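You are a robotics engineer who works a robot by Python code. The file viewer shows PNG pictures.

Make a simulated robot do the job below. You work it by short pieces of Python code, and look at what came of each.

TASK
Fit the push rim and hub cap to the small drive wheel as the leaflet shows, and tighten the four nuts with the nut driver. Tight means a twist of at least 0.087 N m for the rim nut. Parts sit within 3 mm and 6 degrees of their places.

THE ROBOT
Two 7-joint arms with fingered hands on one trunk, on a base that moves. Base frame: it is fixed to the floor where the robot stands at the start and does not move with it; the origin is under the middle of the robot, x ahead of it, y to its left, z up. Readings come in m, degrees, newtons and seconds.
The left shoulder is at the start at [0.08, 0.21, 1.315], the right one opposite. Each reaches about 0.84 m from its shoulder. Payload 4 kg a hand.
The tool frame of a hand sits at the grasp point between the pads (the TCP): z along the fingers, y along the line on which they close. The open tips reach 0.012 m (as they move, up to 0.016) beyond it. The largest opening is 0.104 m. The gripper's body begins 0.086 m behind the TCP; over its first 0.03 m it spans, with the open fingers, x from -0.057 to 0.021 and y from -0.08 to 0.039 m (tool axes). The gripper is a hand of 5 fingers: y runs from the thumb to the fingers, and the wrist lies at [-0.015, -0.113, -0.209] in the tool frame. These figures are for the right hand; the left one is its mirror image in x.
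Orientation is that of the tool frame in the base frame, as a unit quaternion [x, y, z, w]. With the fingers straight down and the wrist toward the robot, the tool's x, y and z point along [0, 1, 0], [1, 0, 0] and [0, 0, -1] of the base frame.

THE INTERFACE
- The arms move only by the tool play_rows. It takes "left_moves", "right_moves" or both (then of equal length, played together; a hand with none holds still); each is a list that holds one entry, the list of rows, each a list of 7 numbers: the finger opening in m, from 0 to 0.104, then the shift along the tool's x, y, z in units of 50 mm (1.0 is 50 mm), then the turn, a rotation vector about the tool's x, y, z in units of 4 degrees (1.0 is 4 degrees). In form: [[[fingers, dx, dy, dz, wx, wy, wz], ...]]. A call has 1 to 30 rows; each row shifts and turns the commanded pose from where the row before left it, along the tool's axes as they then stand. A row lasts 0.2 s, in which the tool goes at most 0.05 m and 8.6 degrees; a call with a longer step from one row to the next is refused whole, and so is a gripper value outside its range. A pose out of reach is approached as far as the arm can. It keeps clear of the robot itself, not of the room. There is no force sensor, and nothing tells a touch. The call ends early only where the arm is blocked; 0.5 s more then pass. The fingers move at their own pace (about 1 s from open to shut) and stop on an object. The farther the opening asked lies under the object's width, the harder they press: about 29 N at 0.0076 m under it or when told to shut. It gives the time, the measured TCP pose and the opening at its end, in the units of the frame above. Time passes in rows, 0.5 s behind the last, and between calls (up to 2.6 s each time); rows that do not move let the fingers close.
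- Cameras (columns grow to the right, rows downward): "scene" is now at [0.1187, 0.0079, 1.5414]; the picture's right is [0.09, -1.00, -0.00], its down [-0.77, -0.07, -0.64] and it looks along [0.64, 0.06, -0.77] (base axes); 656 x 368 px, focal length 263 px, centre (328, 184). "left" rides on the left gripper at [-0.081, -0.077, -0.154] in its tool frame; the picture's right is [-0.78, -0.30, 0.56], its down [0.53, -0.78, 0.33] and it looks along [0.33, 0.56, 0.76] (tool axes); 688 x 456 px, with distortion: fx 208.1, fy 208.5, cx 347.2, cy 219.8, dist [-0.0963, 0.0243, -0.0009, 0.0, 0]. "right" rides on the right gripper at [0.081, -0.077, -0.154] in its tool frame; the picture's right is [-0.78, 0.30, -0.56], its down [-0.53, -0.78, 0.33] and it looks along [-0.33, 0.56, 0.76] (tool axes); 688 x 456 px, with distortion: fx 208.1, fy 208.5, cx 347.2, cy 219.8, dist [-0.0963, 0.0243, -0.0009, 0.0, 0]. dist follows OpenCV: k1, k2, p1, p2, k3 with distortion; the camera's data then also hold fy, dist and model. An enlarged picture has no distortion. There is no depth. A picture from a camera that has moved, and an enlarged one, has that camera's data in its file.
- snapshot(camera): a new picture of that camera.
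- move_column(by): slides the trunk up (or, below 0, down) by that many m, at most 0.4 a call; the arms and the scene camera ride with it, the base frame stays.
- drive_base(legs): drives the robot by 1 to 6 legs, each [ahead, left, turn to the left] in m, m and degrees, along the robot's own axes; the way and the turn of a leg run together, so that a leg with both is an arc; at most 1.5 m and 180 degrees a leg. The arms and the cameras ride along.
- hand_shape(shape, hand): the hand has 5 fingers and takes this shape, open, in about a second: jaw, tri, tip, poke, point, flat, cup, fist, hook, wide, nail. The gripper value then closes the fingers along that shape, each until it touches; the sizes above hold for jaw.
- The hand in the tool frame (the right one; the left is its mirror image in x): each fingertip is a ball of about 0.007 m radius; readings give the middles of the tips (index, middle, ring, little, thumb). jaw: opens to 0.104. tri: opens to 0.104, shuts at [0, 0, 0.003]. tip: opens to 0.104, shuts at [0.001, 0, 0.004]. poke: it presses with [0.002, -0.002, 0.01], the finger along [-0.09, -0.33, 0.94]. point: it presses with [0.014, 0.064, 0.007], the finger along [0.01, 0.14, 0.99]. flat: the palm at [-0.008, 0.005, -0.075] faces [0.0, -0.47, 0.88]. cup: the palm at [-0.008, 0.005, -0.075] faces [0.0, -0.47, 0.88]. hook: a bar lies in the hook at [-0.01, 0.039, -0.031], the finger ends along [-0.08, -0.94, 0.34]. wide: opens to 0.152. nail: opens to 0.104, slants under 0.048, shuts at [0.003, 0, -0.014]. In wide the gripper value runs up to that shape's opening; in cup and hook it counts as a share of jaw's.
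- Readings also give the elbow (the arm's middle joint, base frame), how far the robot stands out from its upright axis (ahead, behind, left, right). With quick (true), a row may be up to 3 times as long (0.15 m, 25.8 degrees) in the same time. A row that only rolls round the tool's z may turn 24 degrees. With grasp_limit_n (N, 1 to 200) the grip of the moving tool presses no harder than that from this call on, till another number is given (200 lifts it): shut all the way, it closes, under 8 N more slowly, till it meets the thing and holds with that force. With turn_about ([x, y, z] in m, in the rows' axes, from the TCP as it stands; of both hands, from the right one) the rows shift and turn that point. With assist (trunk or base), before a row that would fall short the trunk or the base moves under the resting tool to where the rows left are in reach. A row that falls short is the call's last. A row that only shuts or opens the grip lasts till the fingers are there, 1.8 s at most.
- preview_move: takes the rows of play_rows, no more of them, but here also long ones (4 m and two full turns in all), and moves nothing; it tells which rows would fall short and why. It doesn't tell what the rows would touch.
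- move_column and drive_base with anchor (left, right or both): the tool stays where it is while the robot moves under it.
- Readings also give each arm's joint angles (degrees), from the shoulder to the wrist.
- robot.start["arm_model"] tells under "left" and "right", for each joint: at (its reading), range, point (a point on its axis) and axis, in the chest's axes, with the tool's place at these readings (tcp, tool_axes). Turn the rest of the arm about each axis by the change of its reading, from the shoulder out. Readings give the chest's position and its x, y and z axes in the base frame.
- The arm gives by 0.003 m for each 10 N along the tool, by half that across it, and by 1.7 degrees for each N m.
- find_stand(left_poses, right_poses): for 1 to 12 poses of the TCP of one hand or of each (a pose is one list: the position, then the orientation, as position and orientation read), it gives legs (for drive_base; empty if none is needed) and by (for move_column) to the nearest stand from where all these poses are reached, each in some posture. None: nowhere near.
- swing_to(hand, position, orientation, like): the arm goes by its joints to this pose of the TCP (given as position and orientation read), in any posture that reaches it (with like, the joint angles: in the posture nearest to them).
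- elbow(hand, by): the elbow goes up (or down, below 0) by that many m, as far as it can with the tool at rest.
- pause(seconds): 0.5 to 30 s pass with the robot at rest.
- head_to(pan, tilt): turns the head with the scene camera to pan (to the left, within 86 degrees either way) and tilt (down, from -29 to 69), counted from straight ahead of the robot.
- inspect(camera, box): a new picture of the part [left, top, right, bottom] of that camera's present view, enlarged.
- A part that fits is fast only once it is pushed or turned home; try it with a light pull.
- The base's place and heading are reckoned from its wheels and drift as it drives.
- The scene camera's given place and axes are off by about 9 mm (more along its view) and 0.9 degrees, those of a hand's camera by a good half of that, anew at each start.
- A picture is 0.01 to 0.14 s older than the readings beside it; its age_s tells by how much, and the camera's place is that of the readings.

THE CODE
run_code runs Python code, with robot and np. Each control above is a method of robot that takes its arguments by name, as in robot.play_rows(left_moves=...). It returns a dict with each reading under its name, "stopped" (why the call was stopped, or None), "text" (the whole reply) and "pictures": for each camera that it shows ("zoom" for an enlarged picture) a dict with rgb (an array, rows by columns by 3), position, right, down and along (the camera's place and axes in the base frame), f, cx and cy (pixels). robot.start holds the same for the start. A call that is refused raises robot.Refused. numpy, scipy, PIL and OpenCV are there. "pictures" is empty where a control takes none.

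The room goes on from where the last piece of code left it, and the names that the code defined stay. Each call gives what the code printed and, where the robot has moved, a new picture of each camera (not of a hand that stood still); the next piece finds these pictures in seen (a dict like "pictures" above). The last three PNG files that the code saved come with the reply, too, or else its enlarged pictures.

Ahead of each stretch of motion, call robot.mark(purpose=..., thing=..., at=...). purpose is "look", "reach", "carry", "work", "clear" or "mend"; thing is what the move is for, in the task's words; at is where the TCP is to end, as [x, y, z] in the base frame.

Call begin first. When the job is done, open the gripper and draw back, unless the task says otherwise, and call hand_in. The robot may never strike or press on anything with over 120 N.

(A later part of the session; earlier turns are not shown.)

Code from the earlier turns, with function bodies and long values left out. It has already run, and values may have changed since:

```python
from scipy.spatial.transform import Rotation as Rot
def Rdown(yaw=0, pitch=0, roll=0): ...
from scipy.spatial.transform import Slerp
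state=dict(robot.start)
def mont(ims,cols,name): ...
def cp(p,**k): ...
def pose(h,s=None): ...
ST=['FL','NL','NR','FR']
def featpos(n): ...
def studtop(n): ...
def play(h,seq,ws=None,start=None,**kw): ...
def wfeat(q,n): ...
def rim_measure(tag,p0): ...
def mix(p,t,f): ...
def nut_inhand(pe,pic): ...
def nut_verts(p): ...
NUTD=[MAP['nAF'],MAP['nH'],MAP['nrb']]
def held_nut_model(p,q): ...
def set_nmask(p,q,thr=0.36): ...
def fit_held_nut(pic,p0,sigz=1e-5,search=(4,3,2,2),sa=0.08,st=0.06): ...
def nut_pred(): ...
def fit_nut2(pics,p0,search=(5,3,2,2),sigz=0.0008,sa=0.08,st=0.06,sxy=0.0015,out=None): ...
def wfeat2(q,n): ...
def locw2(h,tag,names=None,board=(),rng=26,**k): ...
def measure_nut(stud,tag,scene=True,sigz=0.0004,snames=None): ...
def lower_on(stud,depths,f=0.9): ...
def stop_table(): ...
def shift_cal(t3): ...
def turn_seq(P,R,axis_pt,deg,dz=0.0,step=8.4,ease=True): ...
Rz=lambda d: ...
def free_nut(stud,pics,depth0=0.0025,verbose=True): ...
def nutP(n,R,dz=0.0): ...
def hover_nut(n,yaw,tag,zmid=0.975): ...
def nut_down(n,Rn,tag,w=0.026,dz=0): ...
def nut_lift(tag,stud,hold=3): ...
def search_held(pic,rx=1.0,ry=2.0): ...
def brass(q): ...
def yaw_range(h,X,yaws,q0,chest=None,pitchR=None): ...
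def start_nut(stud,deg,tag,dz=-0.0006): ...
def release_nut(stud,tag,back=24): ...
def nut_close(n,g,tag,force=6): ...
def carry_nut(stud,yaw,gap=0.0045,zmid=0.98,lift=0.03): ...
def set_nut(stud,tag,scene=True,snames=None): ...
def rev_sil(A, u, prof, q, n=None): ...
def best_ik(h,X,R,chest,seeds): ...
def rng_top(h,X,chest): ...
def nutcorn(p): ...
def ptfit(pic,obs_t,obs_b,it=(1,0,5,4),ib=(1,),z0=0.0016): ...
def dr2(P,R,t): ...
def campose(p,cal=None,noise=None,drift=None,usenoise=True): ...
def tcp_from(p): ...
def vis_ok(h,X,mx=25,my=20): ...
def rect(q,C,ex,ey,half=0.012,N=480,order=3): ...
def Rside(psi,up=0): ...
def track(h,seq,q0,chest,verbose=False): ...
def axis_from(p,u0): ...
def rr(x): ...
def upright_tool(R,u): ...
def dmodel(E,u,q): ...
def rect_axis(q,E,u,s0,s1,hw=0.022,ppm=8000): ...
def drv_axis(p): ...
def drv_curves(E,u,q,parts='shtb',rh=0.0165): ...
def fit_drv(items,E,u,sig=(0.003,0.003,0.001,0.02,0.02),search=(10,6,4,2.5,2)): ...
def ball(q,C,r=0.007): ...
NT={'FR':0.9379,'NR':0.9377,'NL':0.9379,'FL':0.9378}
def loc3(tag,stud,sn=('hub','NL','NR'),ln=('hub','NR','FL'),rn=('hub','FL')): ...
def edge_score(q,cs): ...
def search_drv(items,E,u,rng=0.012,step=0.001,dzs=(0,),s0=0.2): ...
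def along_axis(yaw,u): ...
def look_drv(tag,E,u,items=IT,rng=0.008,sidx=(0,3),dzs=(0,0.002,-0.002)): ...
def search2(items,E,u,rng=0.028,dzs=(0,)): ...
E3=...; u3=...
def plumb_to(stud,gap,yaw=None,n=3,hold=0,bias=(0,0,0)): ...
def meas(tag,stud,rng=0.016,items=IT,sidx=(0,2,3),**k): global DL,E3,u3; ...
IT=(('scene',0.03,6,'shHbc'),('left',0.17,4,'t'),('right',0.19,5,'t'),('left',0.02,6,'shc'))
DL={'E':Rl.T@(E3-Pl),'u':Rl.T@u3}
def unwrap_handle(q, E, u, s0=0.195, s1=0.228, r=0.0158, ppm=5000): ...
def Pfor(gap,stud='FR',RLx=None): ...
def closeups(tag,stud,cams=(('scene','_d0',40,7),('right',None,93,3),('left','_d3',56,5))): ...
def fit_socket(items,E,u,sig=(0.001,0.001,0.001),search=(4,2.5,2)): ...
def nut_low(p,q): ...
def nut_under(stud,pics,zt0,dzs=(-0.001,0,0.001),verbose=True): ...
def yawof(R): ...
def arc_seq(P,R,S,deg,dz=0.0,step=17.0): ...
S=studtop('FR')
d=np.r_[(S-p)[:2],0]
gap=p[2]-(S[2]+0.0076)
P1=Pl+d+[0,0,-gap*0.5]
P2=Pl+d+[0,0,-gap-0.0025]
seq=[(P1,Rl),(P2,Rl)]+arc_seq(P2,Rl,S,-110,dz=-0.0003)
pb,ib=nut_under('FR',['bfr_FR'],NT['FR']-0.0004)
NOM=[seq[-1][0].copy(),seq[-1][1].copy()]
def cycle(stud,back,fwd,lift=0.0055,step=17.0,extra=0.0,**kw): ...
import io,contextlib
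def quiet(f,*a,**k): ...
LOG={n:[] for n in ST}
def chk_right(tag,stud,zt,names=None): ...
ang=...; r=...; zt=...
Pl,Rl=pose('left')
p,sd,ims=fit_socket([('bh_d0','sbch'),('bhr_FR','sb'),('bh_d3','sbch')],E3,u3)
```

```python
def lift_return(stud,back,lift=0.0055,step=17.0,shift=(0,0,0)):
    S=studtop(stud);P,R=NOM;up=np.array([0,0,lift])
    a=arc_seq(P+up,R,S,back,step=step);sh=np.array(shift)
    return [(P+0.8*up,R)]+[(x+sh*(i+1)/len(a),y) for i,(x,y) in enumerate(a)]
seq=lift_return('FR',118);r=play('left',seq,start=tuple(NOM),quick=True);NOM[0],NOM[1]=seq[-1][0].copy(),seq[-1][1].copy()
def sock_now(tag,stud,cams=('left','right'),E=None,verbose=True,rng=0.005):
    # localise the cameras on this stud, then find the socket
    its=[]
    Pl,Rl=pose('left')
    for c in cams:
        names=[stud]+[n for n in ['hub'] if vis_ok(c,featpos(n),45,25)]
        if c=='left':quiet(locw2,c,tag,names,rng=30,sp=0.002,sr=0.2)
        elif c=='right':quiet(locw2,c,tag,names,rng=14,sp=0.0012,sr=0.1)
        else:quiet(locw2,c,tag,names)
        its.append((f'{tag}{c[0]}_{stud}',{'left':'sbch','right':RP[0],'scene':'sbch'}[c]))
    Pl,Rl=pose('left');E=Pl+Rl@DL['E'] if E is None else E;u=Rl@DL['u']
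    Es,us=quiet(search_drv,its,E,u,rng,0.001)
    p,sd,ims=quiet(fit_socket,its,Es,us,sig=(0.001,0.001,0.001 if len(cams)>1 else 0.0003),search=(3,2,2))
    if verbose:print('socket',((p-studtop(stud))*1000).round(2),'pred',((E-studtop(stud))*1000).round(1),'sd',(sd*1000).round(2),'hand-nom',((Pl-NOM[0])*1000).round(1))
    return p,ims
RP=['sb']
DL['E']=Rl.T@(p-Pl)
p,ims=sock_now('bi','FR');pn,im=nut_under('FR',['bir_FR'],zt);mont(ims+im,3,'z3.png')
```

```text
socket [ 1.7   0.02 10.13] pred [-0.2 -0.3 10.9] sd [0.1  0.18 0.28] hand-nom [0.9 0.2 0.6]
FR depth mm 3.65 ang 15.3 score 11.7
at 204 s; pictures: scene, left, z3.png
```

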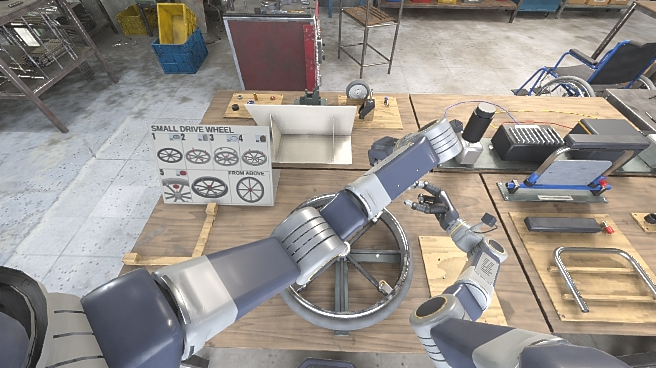

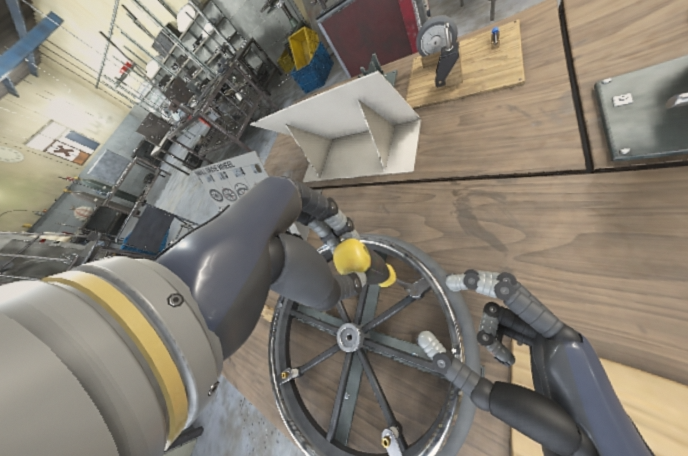

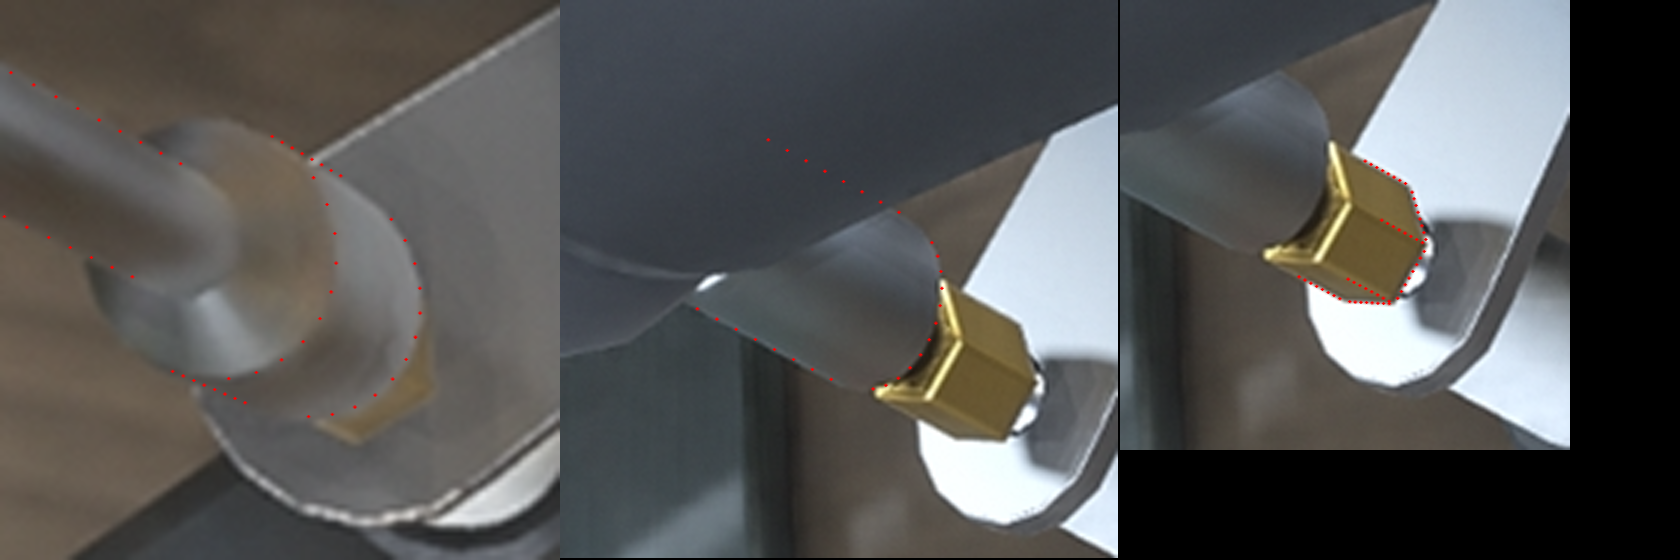

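```python
def stroke_seq(stud,p,ztop,fwd,pre=0.0027,step=17.0,f=0.9):
    S=studtop(stud);P,R=NOM;d=np.r_[(S-p)[:2],0]*f;gap=p[2]-ztop
    P1=P+d+[0,0,-gap*0.45];P2=P+d+[0,0,-gap-pre]
    return [(P1,R),(P2,R)]+arc_seq(P2,R,S,-fwd,dz=-0.001*fwd/360,step=step)
def cycle2(stud,p,ztop,fwd,back=None,pre=0.0027,gap=0.003,step=17.0,**kw):
    st=(NOM[0].copy(),NOM[1].copy())
    seq=stroke_seq(stud,p,ztop,fwd,pre,step);NOM[0],NOM[1]=seq[-1][0].copy(),seq[-1][1].copy()
    if back:
        seq+=lift_return(stud,back,pre+gap,step);NOM[0],NOM[1]=seq[-1][0].copy(),seq[-1][1].copy()
    r=play('left',seq,start=st,quick=True,**kw);return r
ims=[];zt=pn[2];ang=np.degrees(pn[3])
def run_cycles(stud,tag,n,fwd,cams=('left','right'),ncam='right',maxdepth=6.75):
    global p,zt,ang,pn
    ims=[];S=studtop(stud)
    for k in range(n):
        r=cycle2(stud,p,zt+0.0004,fwd,fwd)
        p,im=sock_now(f'{tag}{k}',stud,cams,verbose=False);Pl,Rl=pose('left');DL['E']=Rl.T@(p-Pl)
        pn,im2=nut_under(stud,[f'{tag}{k}{c[0]}_{stud}' for c in ([ncam] if isinstance(ncam,str) else ncam)],zt-0.001*fwd/360,dzs=(-0.0004,0,0.0004),verbose=False)
        da=(np.degrees(pn[3])-ang+fwd+30)%60-30;dz=zt-pn[2];zt=pn[2];ang=np.degrees(pn[3]);dep=(S[2]-zt+NUTD[1])*1000
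        print(k,'depth',round(dep,2),'ang',round(ang%60,1),'lag',round(da,1),'socket',((p-S)*1000).round(1),'w',state['left_width'],'t',state['t'],r.get('stopped'))
        LOG[stud].append((state['t'],dep,ang%60,fwd));ims+=[im2[0]]
        if abs(da)>12 or np.linalg.norm((p-S)[:2])>0.0045 or r.get('stopped') or dep>maxdepth:break
    mont(ims,4,'z3.png');mont(im,3,'z2.png')
run_cycles('FR','bj',4,118)
```

```text
0 depth 3.91 ang 29.7 lag 12.4 socket [ 0.6 -2.6  8.4] w 0.0162 t 208.0 None
at 208 s; pictures: scene, z3.png, z2.png
```

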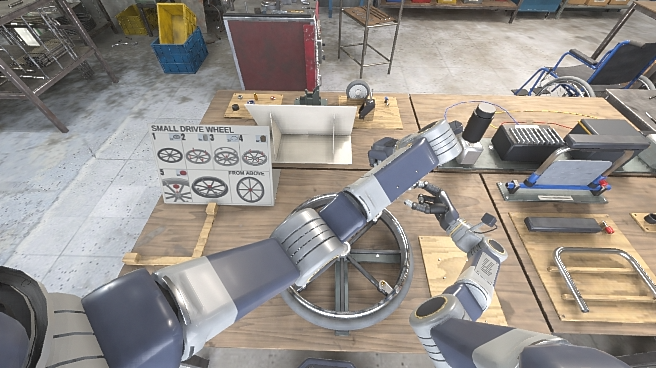

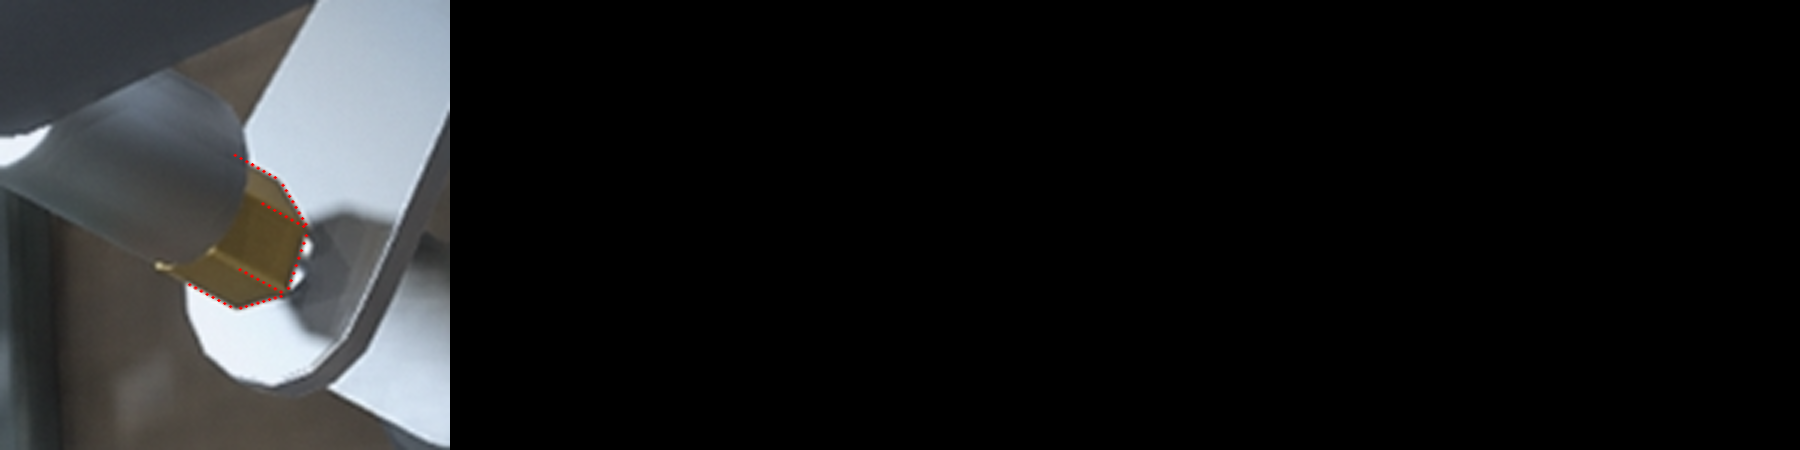

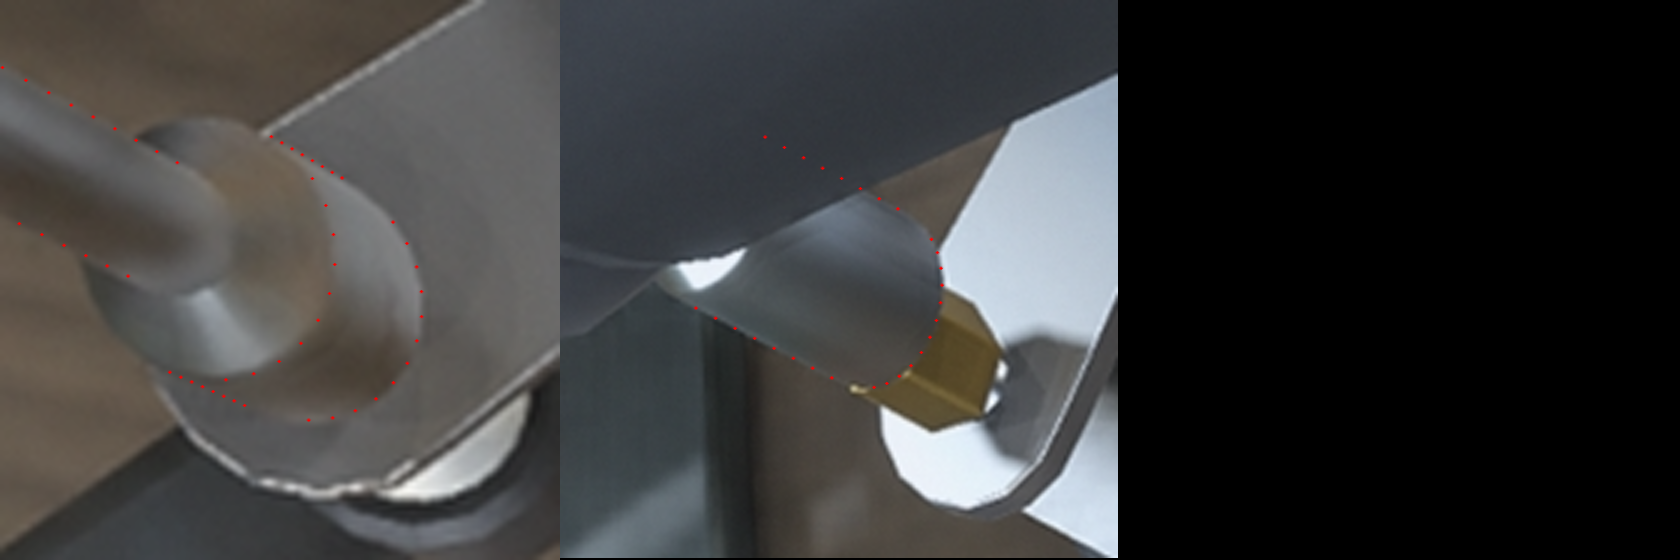

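```python
def run_cycles(stud,tag,n,fwd,cams=('left','right'),ncam='right',maxdepth=6.75,maxlag=25,**kw):
    global p,zt,ang,pn
    ims=[];S=studtop(stud)
    for k in range(n):
        r=cycle2(stud,p,zt+0.0004,fwd,fwd,gap=0.0035,**kw)
        p,im=sock_now(f'{tag}{k}',stud,cams,verbose=False);Pl,Rl=pose('left');DL['E']=Rl.T@(p-Pl)
        pn,im2=nut_under(stud,[f'{tag}{k}{c[0]}_{stud}' for c in ([ncam] if isinstance(ncam,str) else ncam)],zt-0.001*fwd/360,dzs=(-0.0004,0,0.0004),verbose=False)
        da=(np.degrees(pn[3])-ang+fwd+20)%60-20;dz=zt-pn[2];zt=pn[2];ang=np.degrees(pn[3]);dep=(S[2]-zt+NUTD[1])*1000
        print(k,'depth',round(dep,2),'ang',round(ang%60,1),'lag',round(da,1),'socket',((p-S)*1000).round(1),'hand-nom',((Pl-NOM[0])*1000).round(1),'DL',(DL['E']*1000).round(1),'w',state['left_width'],'t',state['t'],r.get('stopped'))
        LOG[stud].append((state['t'],dep,ang%60,fwd));ims+=[im2[0]]
        if abs(da)>maxlag or np.linalg.norm((p-S)[:2])>0.0045 or r.get('stopped') or dep>maxdepth:break
    mont(ims,4,'z3.png');mont(im,3,'z2.png')
run_cycles('FR','bk',4,118)
```

```text
0 depth 4.2 ang 36.4 lag 4.6 socket [-1.1 -5.4  9.9] hand-nom [ 0.3 -0.4  0.6] DL [ 11.5 -15.5 216.5] w 0.0162 t 212.3 None
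at 212 s; pictures: scene, z3.png, z2.png
```

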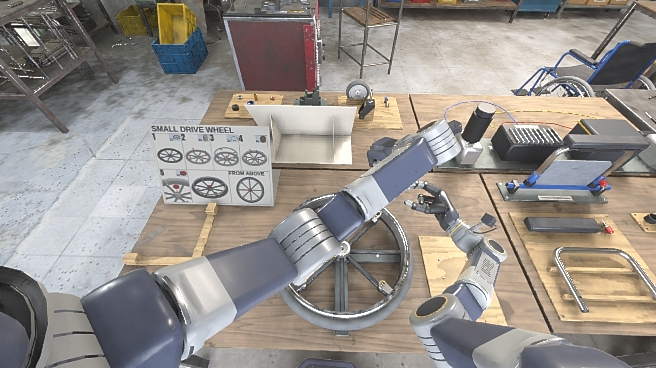

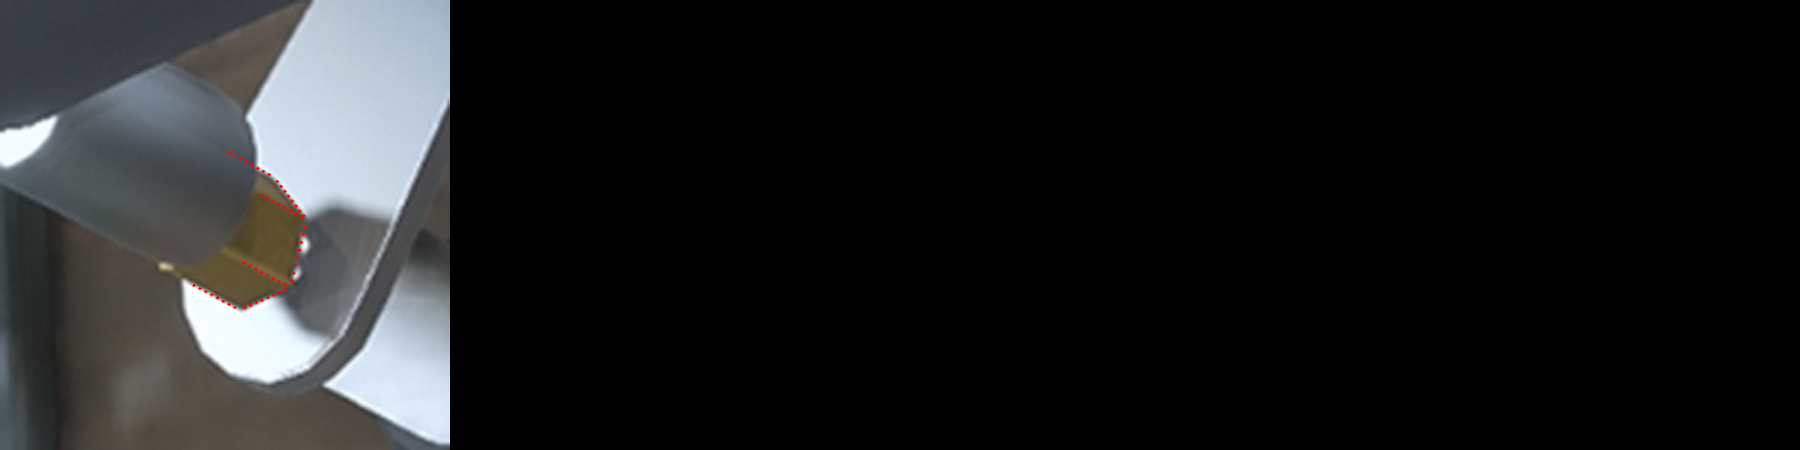

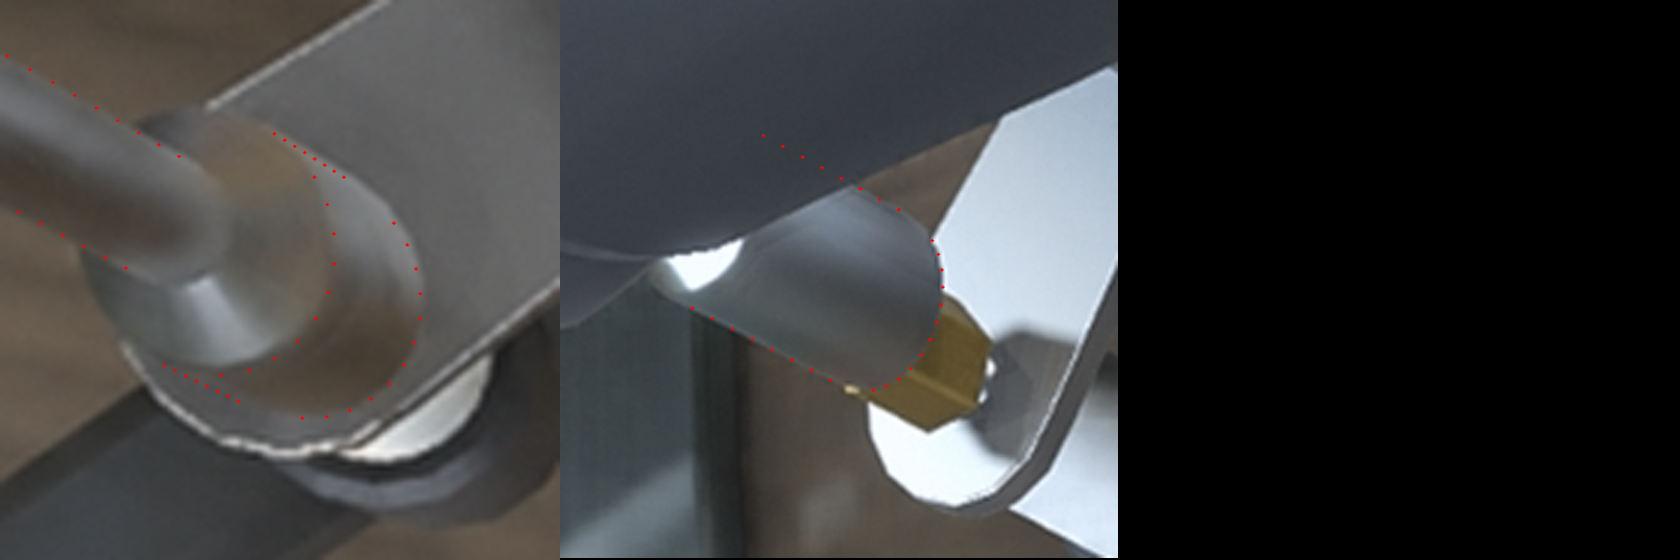

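```python
GT=np.array([-0.0008,-0.0032,0.0052])
def stroke_seq(stud,p,ztop,fwd,pre=0.0027,step=17.0,f=0.9):
    S=studtop(stud);P,R=NOM;Pl,Rl=pose('left');Gp=Pl+Rl@GT;u=Gp-p;u/=np.linalg.norm(u)
    dR=Rot.from_rotvec(f*np.cross(u,[0,0,1.])).as_matrix()
    pn_=Gp+dR@(p-Gp);d=np.r_[(S-pn_)[:2],0];d-=(1-f)*np.r_[(S-p)[:2],0]
    Gn=P+R@GT;R2=dR@R;Pn=Gn-R2@GT+d;gap=p[2]-ztop
    P1=Pn+[0,0,-gap*0.3];P2=Pn+[0,0,-gap-pre]
    rows=[(P1,R2)]*(2 if np.linalg.norm((S-p)[:2])>0.003 else 1)
    return rows+[(P2,R2)]+arc_seq(P2,R2,S,-fwd,dz=-0.001*fwd/360,step=step)
_sn=sock_now
def sock_now(tag,stud,cams=('left','right'),E=None,verbose=True,rng=0.007):
    Pl,Rl=pose('left');v=GT-DL['E'];DL['u']=v/np.linalg.norm(v);return _sn(tag,stud,cams,E,verbose,rng)
run_cycles('FR','bl',3,118)
```

```text
0 depth 4.42 ang 50.3 lag 12.0 socket [-1.   0.9  8.4] hand-nom [ 1.  -0.6  0.2] DL [ 11.9 -16.5 217.2] w 0.0166 t 216.7 None
1 depth 4.62 ang 13.8 lag 21.5 socket [-2.3 -0.1  8.5] hand-nom [-0.1  0.8 -0.8] DL [ 11.5 -18.5 217. ] w 0.0175 t 220.9 None
2 depth 4.84 ang 52.0 lag 36.1 socket [-2.9 -1.3  9.3] hand-nom [ 0.3  0.8 -0.1] DL [ 13.7 -21.8 217.3] w 0.0175 t 225.2 None
at 225 s; pictures: scene, z3.png, z2.png
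```

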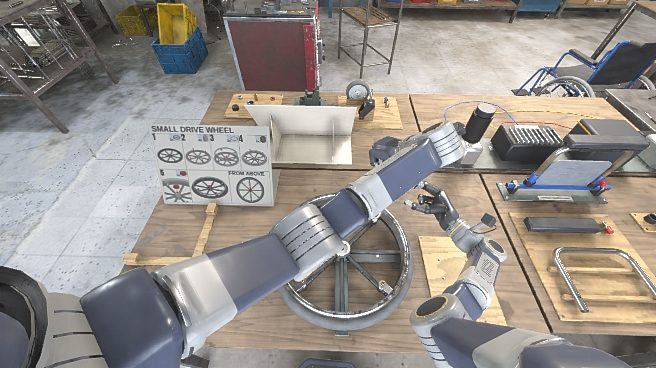

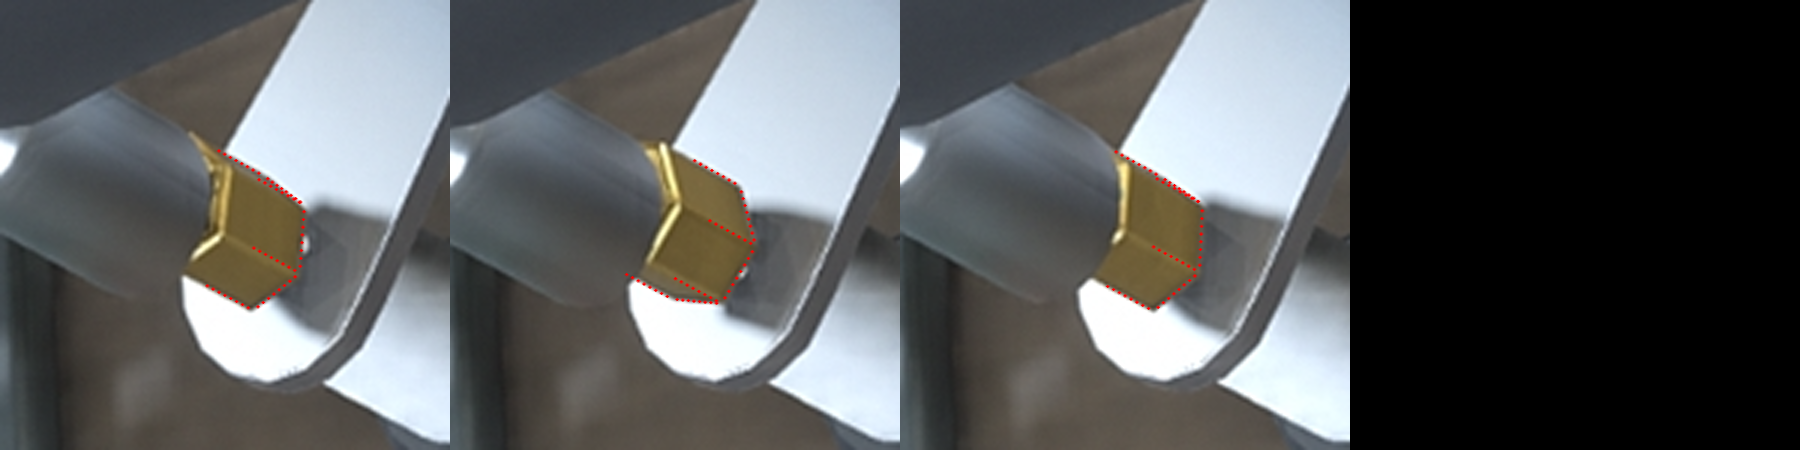

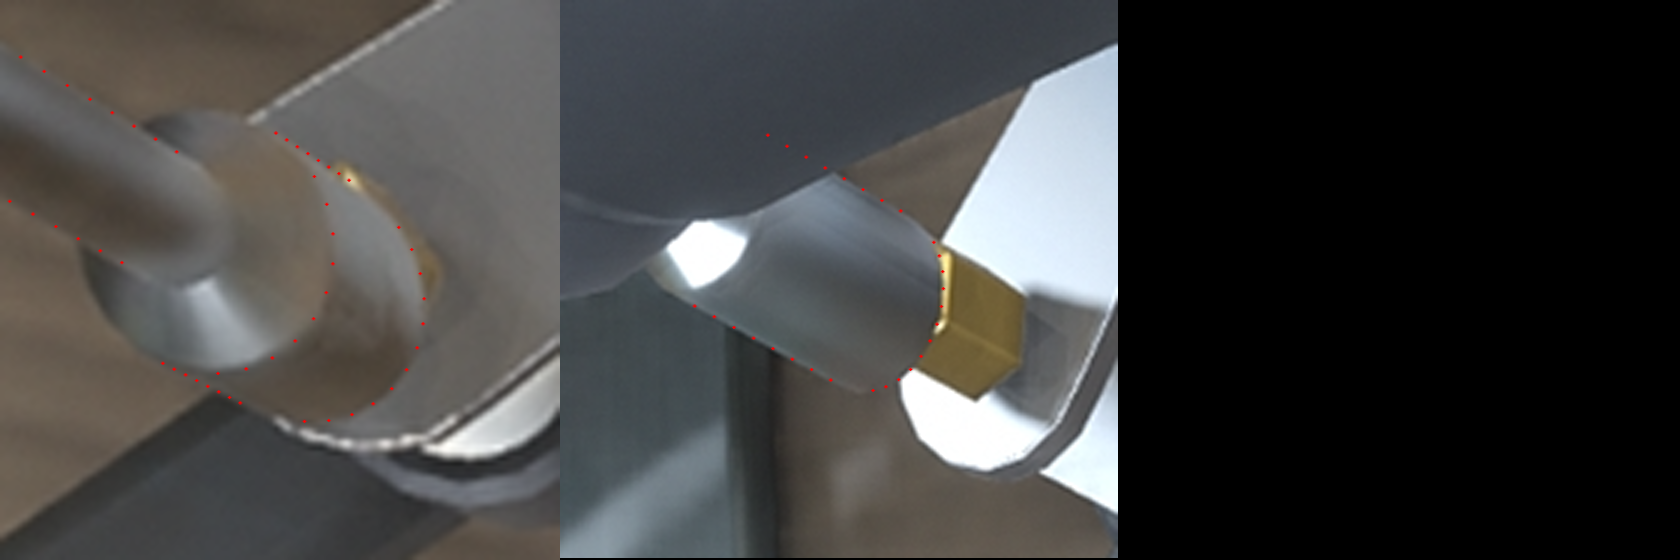

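```python
r=cycle2('FR',p,zt+0.0004,55,None,step=12)
DL['u']=(GT-DL['E'])/np.linalg.norm(GT-DL['E'])
meas('bm','FR',items=IT,rng=0.008);Pl,Rl=pose('left');print('hand-nom',((Pl-NOM[0])*1000).round(1),yawof(Rl),state['left_joint angles'])
p,sd,ims=fit_socket([('bm_d0','sbch'),('bmr_FR','sb'),('bm_d3','sbch')],E3,u3)
pn,im=nut_under('FR',['bmr_FR'],zt)
print(((p-S)*1000).round(2),'prev ang',ang%60);mont(ims,3,'z3.png')
im,v=rect_axis(cp('bm_d2'),p,u3,0.15,0.25,0.03,7000);mont([im],1,'z1.png')
```

```text
edgefit n 348 / 536 mad px 0.26
stop ('scene', 227.4) corr mm [-0.61 -0.08  0.39] deg [ 0.006  0.015 -0.05 ] sd [0.5  0.56 0.53] [('bms_hub', [0.0, 0.0], 14.0), ('bms_NL', [-2.0, -1.0], 7.5), ('bms_NR', [-1.0, -2.0], 11.0), ('bms_FR', [-1.0, -1.0], 10.7)]
edgefit n 295 / 386 mad px 0.24
stop ('left', 227.4) corr mm [-1.06  0.3  -1.78] deg [-0.035  0.189  0.041] sd [0.88 0.54 0.34] [('bml_hub', [-8.0, -8.0], 13.2), ('bml_FL', [-6.0, -7.0], 12.1), ('bml_FR', [-6.0, -7.0], 9.2)]
edgefit n 302 / 386 mad px 0.25
stop ('right', 227.4) corr mm [-0.6   0.95 -0.15] deg [-0.068  0.02  -0.137] sd [0.38 0.18 0.29] [('bmr_hub', [0.0, 0.0], 13.0), ('bmr_FL', [-1.0, 1.0], 11.5), ('bmr_FR', [0.0, -1.0], 10.9)]
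search [(15.8, [0.8724, 0.0004, 0.9361]), (15.8, [0.8764, 0.0004, 0.9362]), (15.4, [0.8744, 0.0004, 0.9361])]
search [(16.9, [0.8754, -0.0006, 0.9382]), (16.8, [0.8754, -0.0006, 0.9362]), (16.6, [0.8744, 0.0004, 0.9381])]
edgefit n 168 / 196 mad px 0.27
E [ 0.8763 -0.0003  0.9358] u [-0.0239  0.0007  0.9997] sd [0.26 0.12 0.58] [0.0016 0.0013] dr [0.  0.5 0.  0. ]
socket-stud [ 2.15 -0.01  5.53] in left [-1.9 -4.7 10.5] [-0.068  0.061 -0.996] w 0.0166 [[-0.0093, 0.0123, 0.0046], [0.0089, 0.0111, 0.0035], [-0.0006, -0.0214, 0.0034]] t 227.4
hand-nom [-0.6  1.5  2.8] -16.67443046169408 [-21.9, 47.4, -21.8, 62.7, 1.5, -67.6, 26.8]
edgefit n 148 / 160 mad px 0.5
FR depth mm 4.94 ang 57.3 score 10.7
[ 1.68 -0.    5.54] prev ang 51.96282238236854
at 227 s; pictures: scene, left, z2.png, z3.png, z1.png
```

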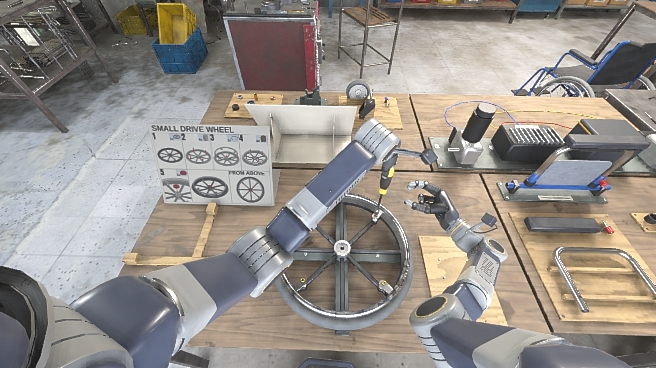

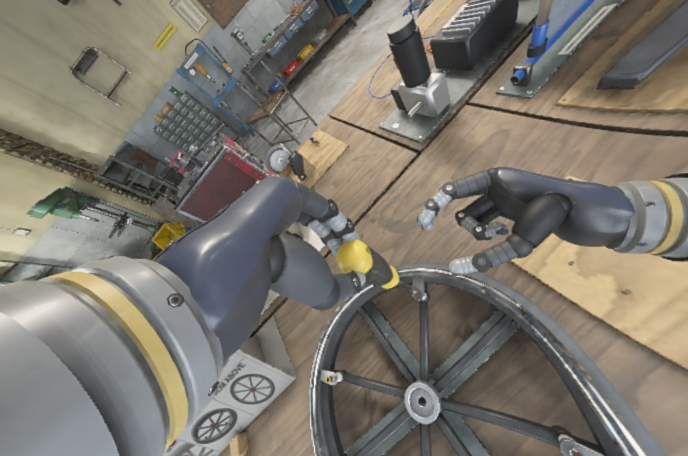

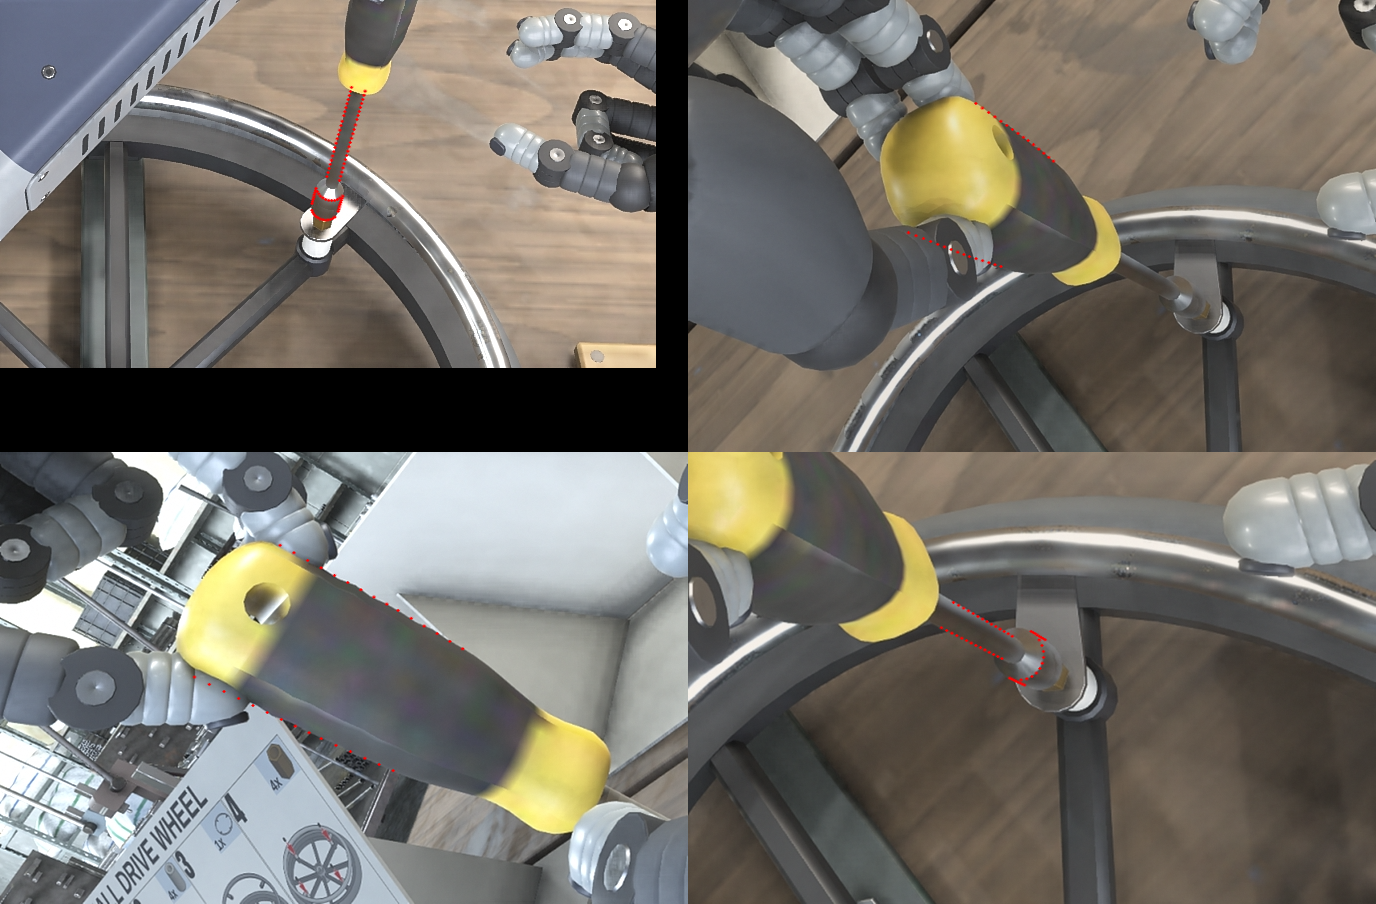

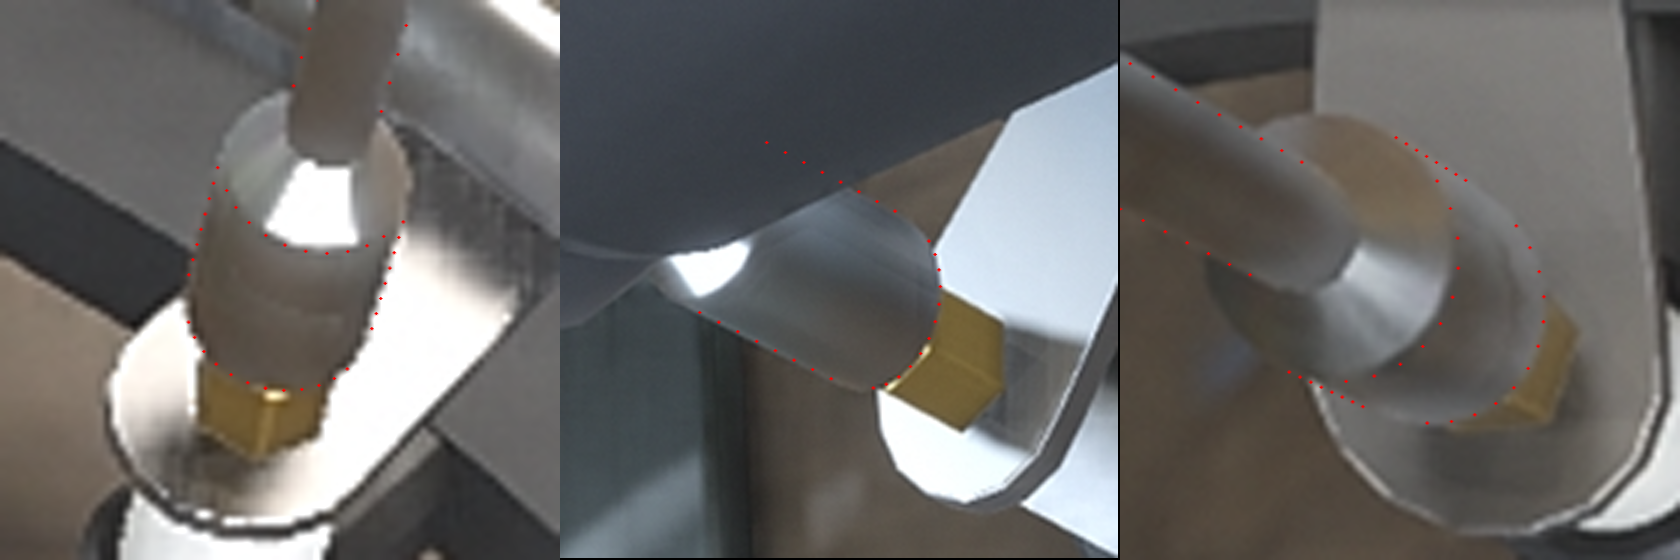

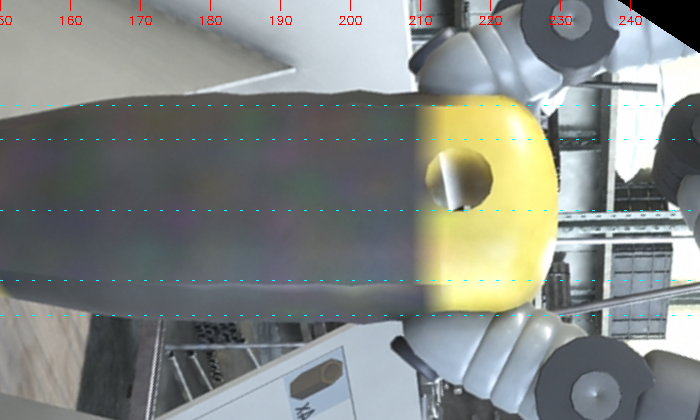

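```python
Pl,Rl=pose('left');Gp=p+0.2155*u3;Gt=Rl.T@(Gp-Pl);print(Gt*1000)
Rv=Rdown(yawof(Rl));Gend=np.r_[S[:2]+[0.001,0],Gp[2]-0.031]
sl_=Slerp([0,1],Rot.from_matrix([Rl,Rv]));seq=[(Pl,Rl)]
for f_ in(0.12,0.3,0.5,0.7,0.88,1.0):
    Rk=sl_(min(1,f_*1.15)).as_matrix();seq.append((Gp+(Gend-Gp)*f_-Rk@Gt,Rk))
robot.mark(purpose='mend',thing='nut driver',at=seq[-1][0].tolist())
r=play('left',seq,grasp_limit_n=3)
DL={'E':seq[-1][1].T@(p-seq[-1][0]),'u':np.array([0,0,-1.])}
IT2=(('scene',0.03,6,'shHbc'),('left',0.17,3.5,'t'),('right',0.19,5,'t'),('left',0.02,6,'shc'))
meas('bn','FR',items=IT2,rng=0.008);Pl,Rl=pose('left');print('hand-cmd',((Pl-seq[-1][0])*1000).round(1))
im,v=rect_axis(cp('bn_d2'),E3,u3,0.15,0.25,0.03,7000);mont([im],1,'z1.png');closeups('bn','FR')
```

```text
[-2.5467 -4.6904  3.4531]
edgefit n 344 / 536 mad px 0.26
stop ('scene', 229.1) corr mm [-0.67 -0.1   0.52] deg [ 0.002  0.012 -0.046] sd [0.5  0.56 0.53] [('bns_hub', [-1.0, 0.0], 13.9), ('bns_NL', [-2.0, -1.0], 7.9), ('bns_NR', [-1.0, -2.0], 10.9), ('bns_FR', [-2.0, -1.0], 10.6)]
edgefit n 288 / 386 mad px 0.24
stop ('left', 229.1) corr mm [-1.61 -0.13 -1.98] deg [0.049 0.182 0.014] sd [0.86 0.54 0.37] [('bnl_hub', [-9.0, -10.0], 13.4), ('bnl_FL', [-7.0, -8.0], 11.7), ('bnl_FR', [-8.0, -9.0], 8.8)]
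edgefit n 291 / 386 mad px 0.25
stop ('right', 229.1) corr mm [-1.03  0.42  0.37] deg [ 0.084 -0.057 -0.119] sd [0.39 0.18 0.29] [('bnr_hub', [4.0, 0.0], 12.8), ('bnr_FL', [3.0, 2.0], 11.7), ('bnr_FR', [3.0, -1.0], 10.9)]
search [(10.8, [0.8918, -0.0041, 0.9596]), (10.7, [0.8898, -0.0061, 0.9596]), (10.6, [0.8918, -0.0061, 0.9597])]
search [(11.1, [0.8918, -0.0051, 0.9597]), (11.1, [0.8928, -0.0041, 0.9597]), (11.1, [0.8908, -0.0051, 0.9596])]
edgefit n 110 / 196 mad px 0.52
E [ 0.8917 -0.0049  0.9617] u [-0.0632  0.0101  0.998 ] sd [0.29 0.16 0.79] [0.0022 0.002 ] dr [ 0.   0.3 -0.4  0. ]
socket-stud [17.52 -4.68 31.41] in left [ -3.7  -4.4 -22.6] [-0.023 -0.036 -0.999] w 0.0207 [[-0.0093, 0.0123, 0.0046], [0.0077, 0.0094, 0.001], [-0.0001, -0.0226, 0.0025]] t 229.1
hand-cmd [ 3.9 -1.9 23.5]
at 229 s; pictures: scene, left, z2.png, z1.png, z3.png
```

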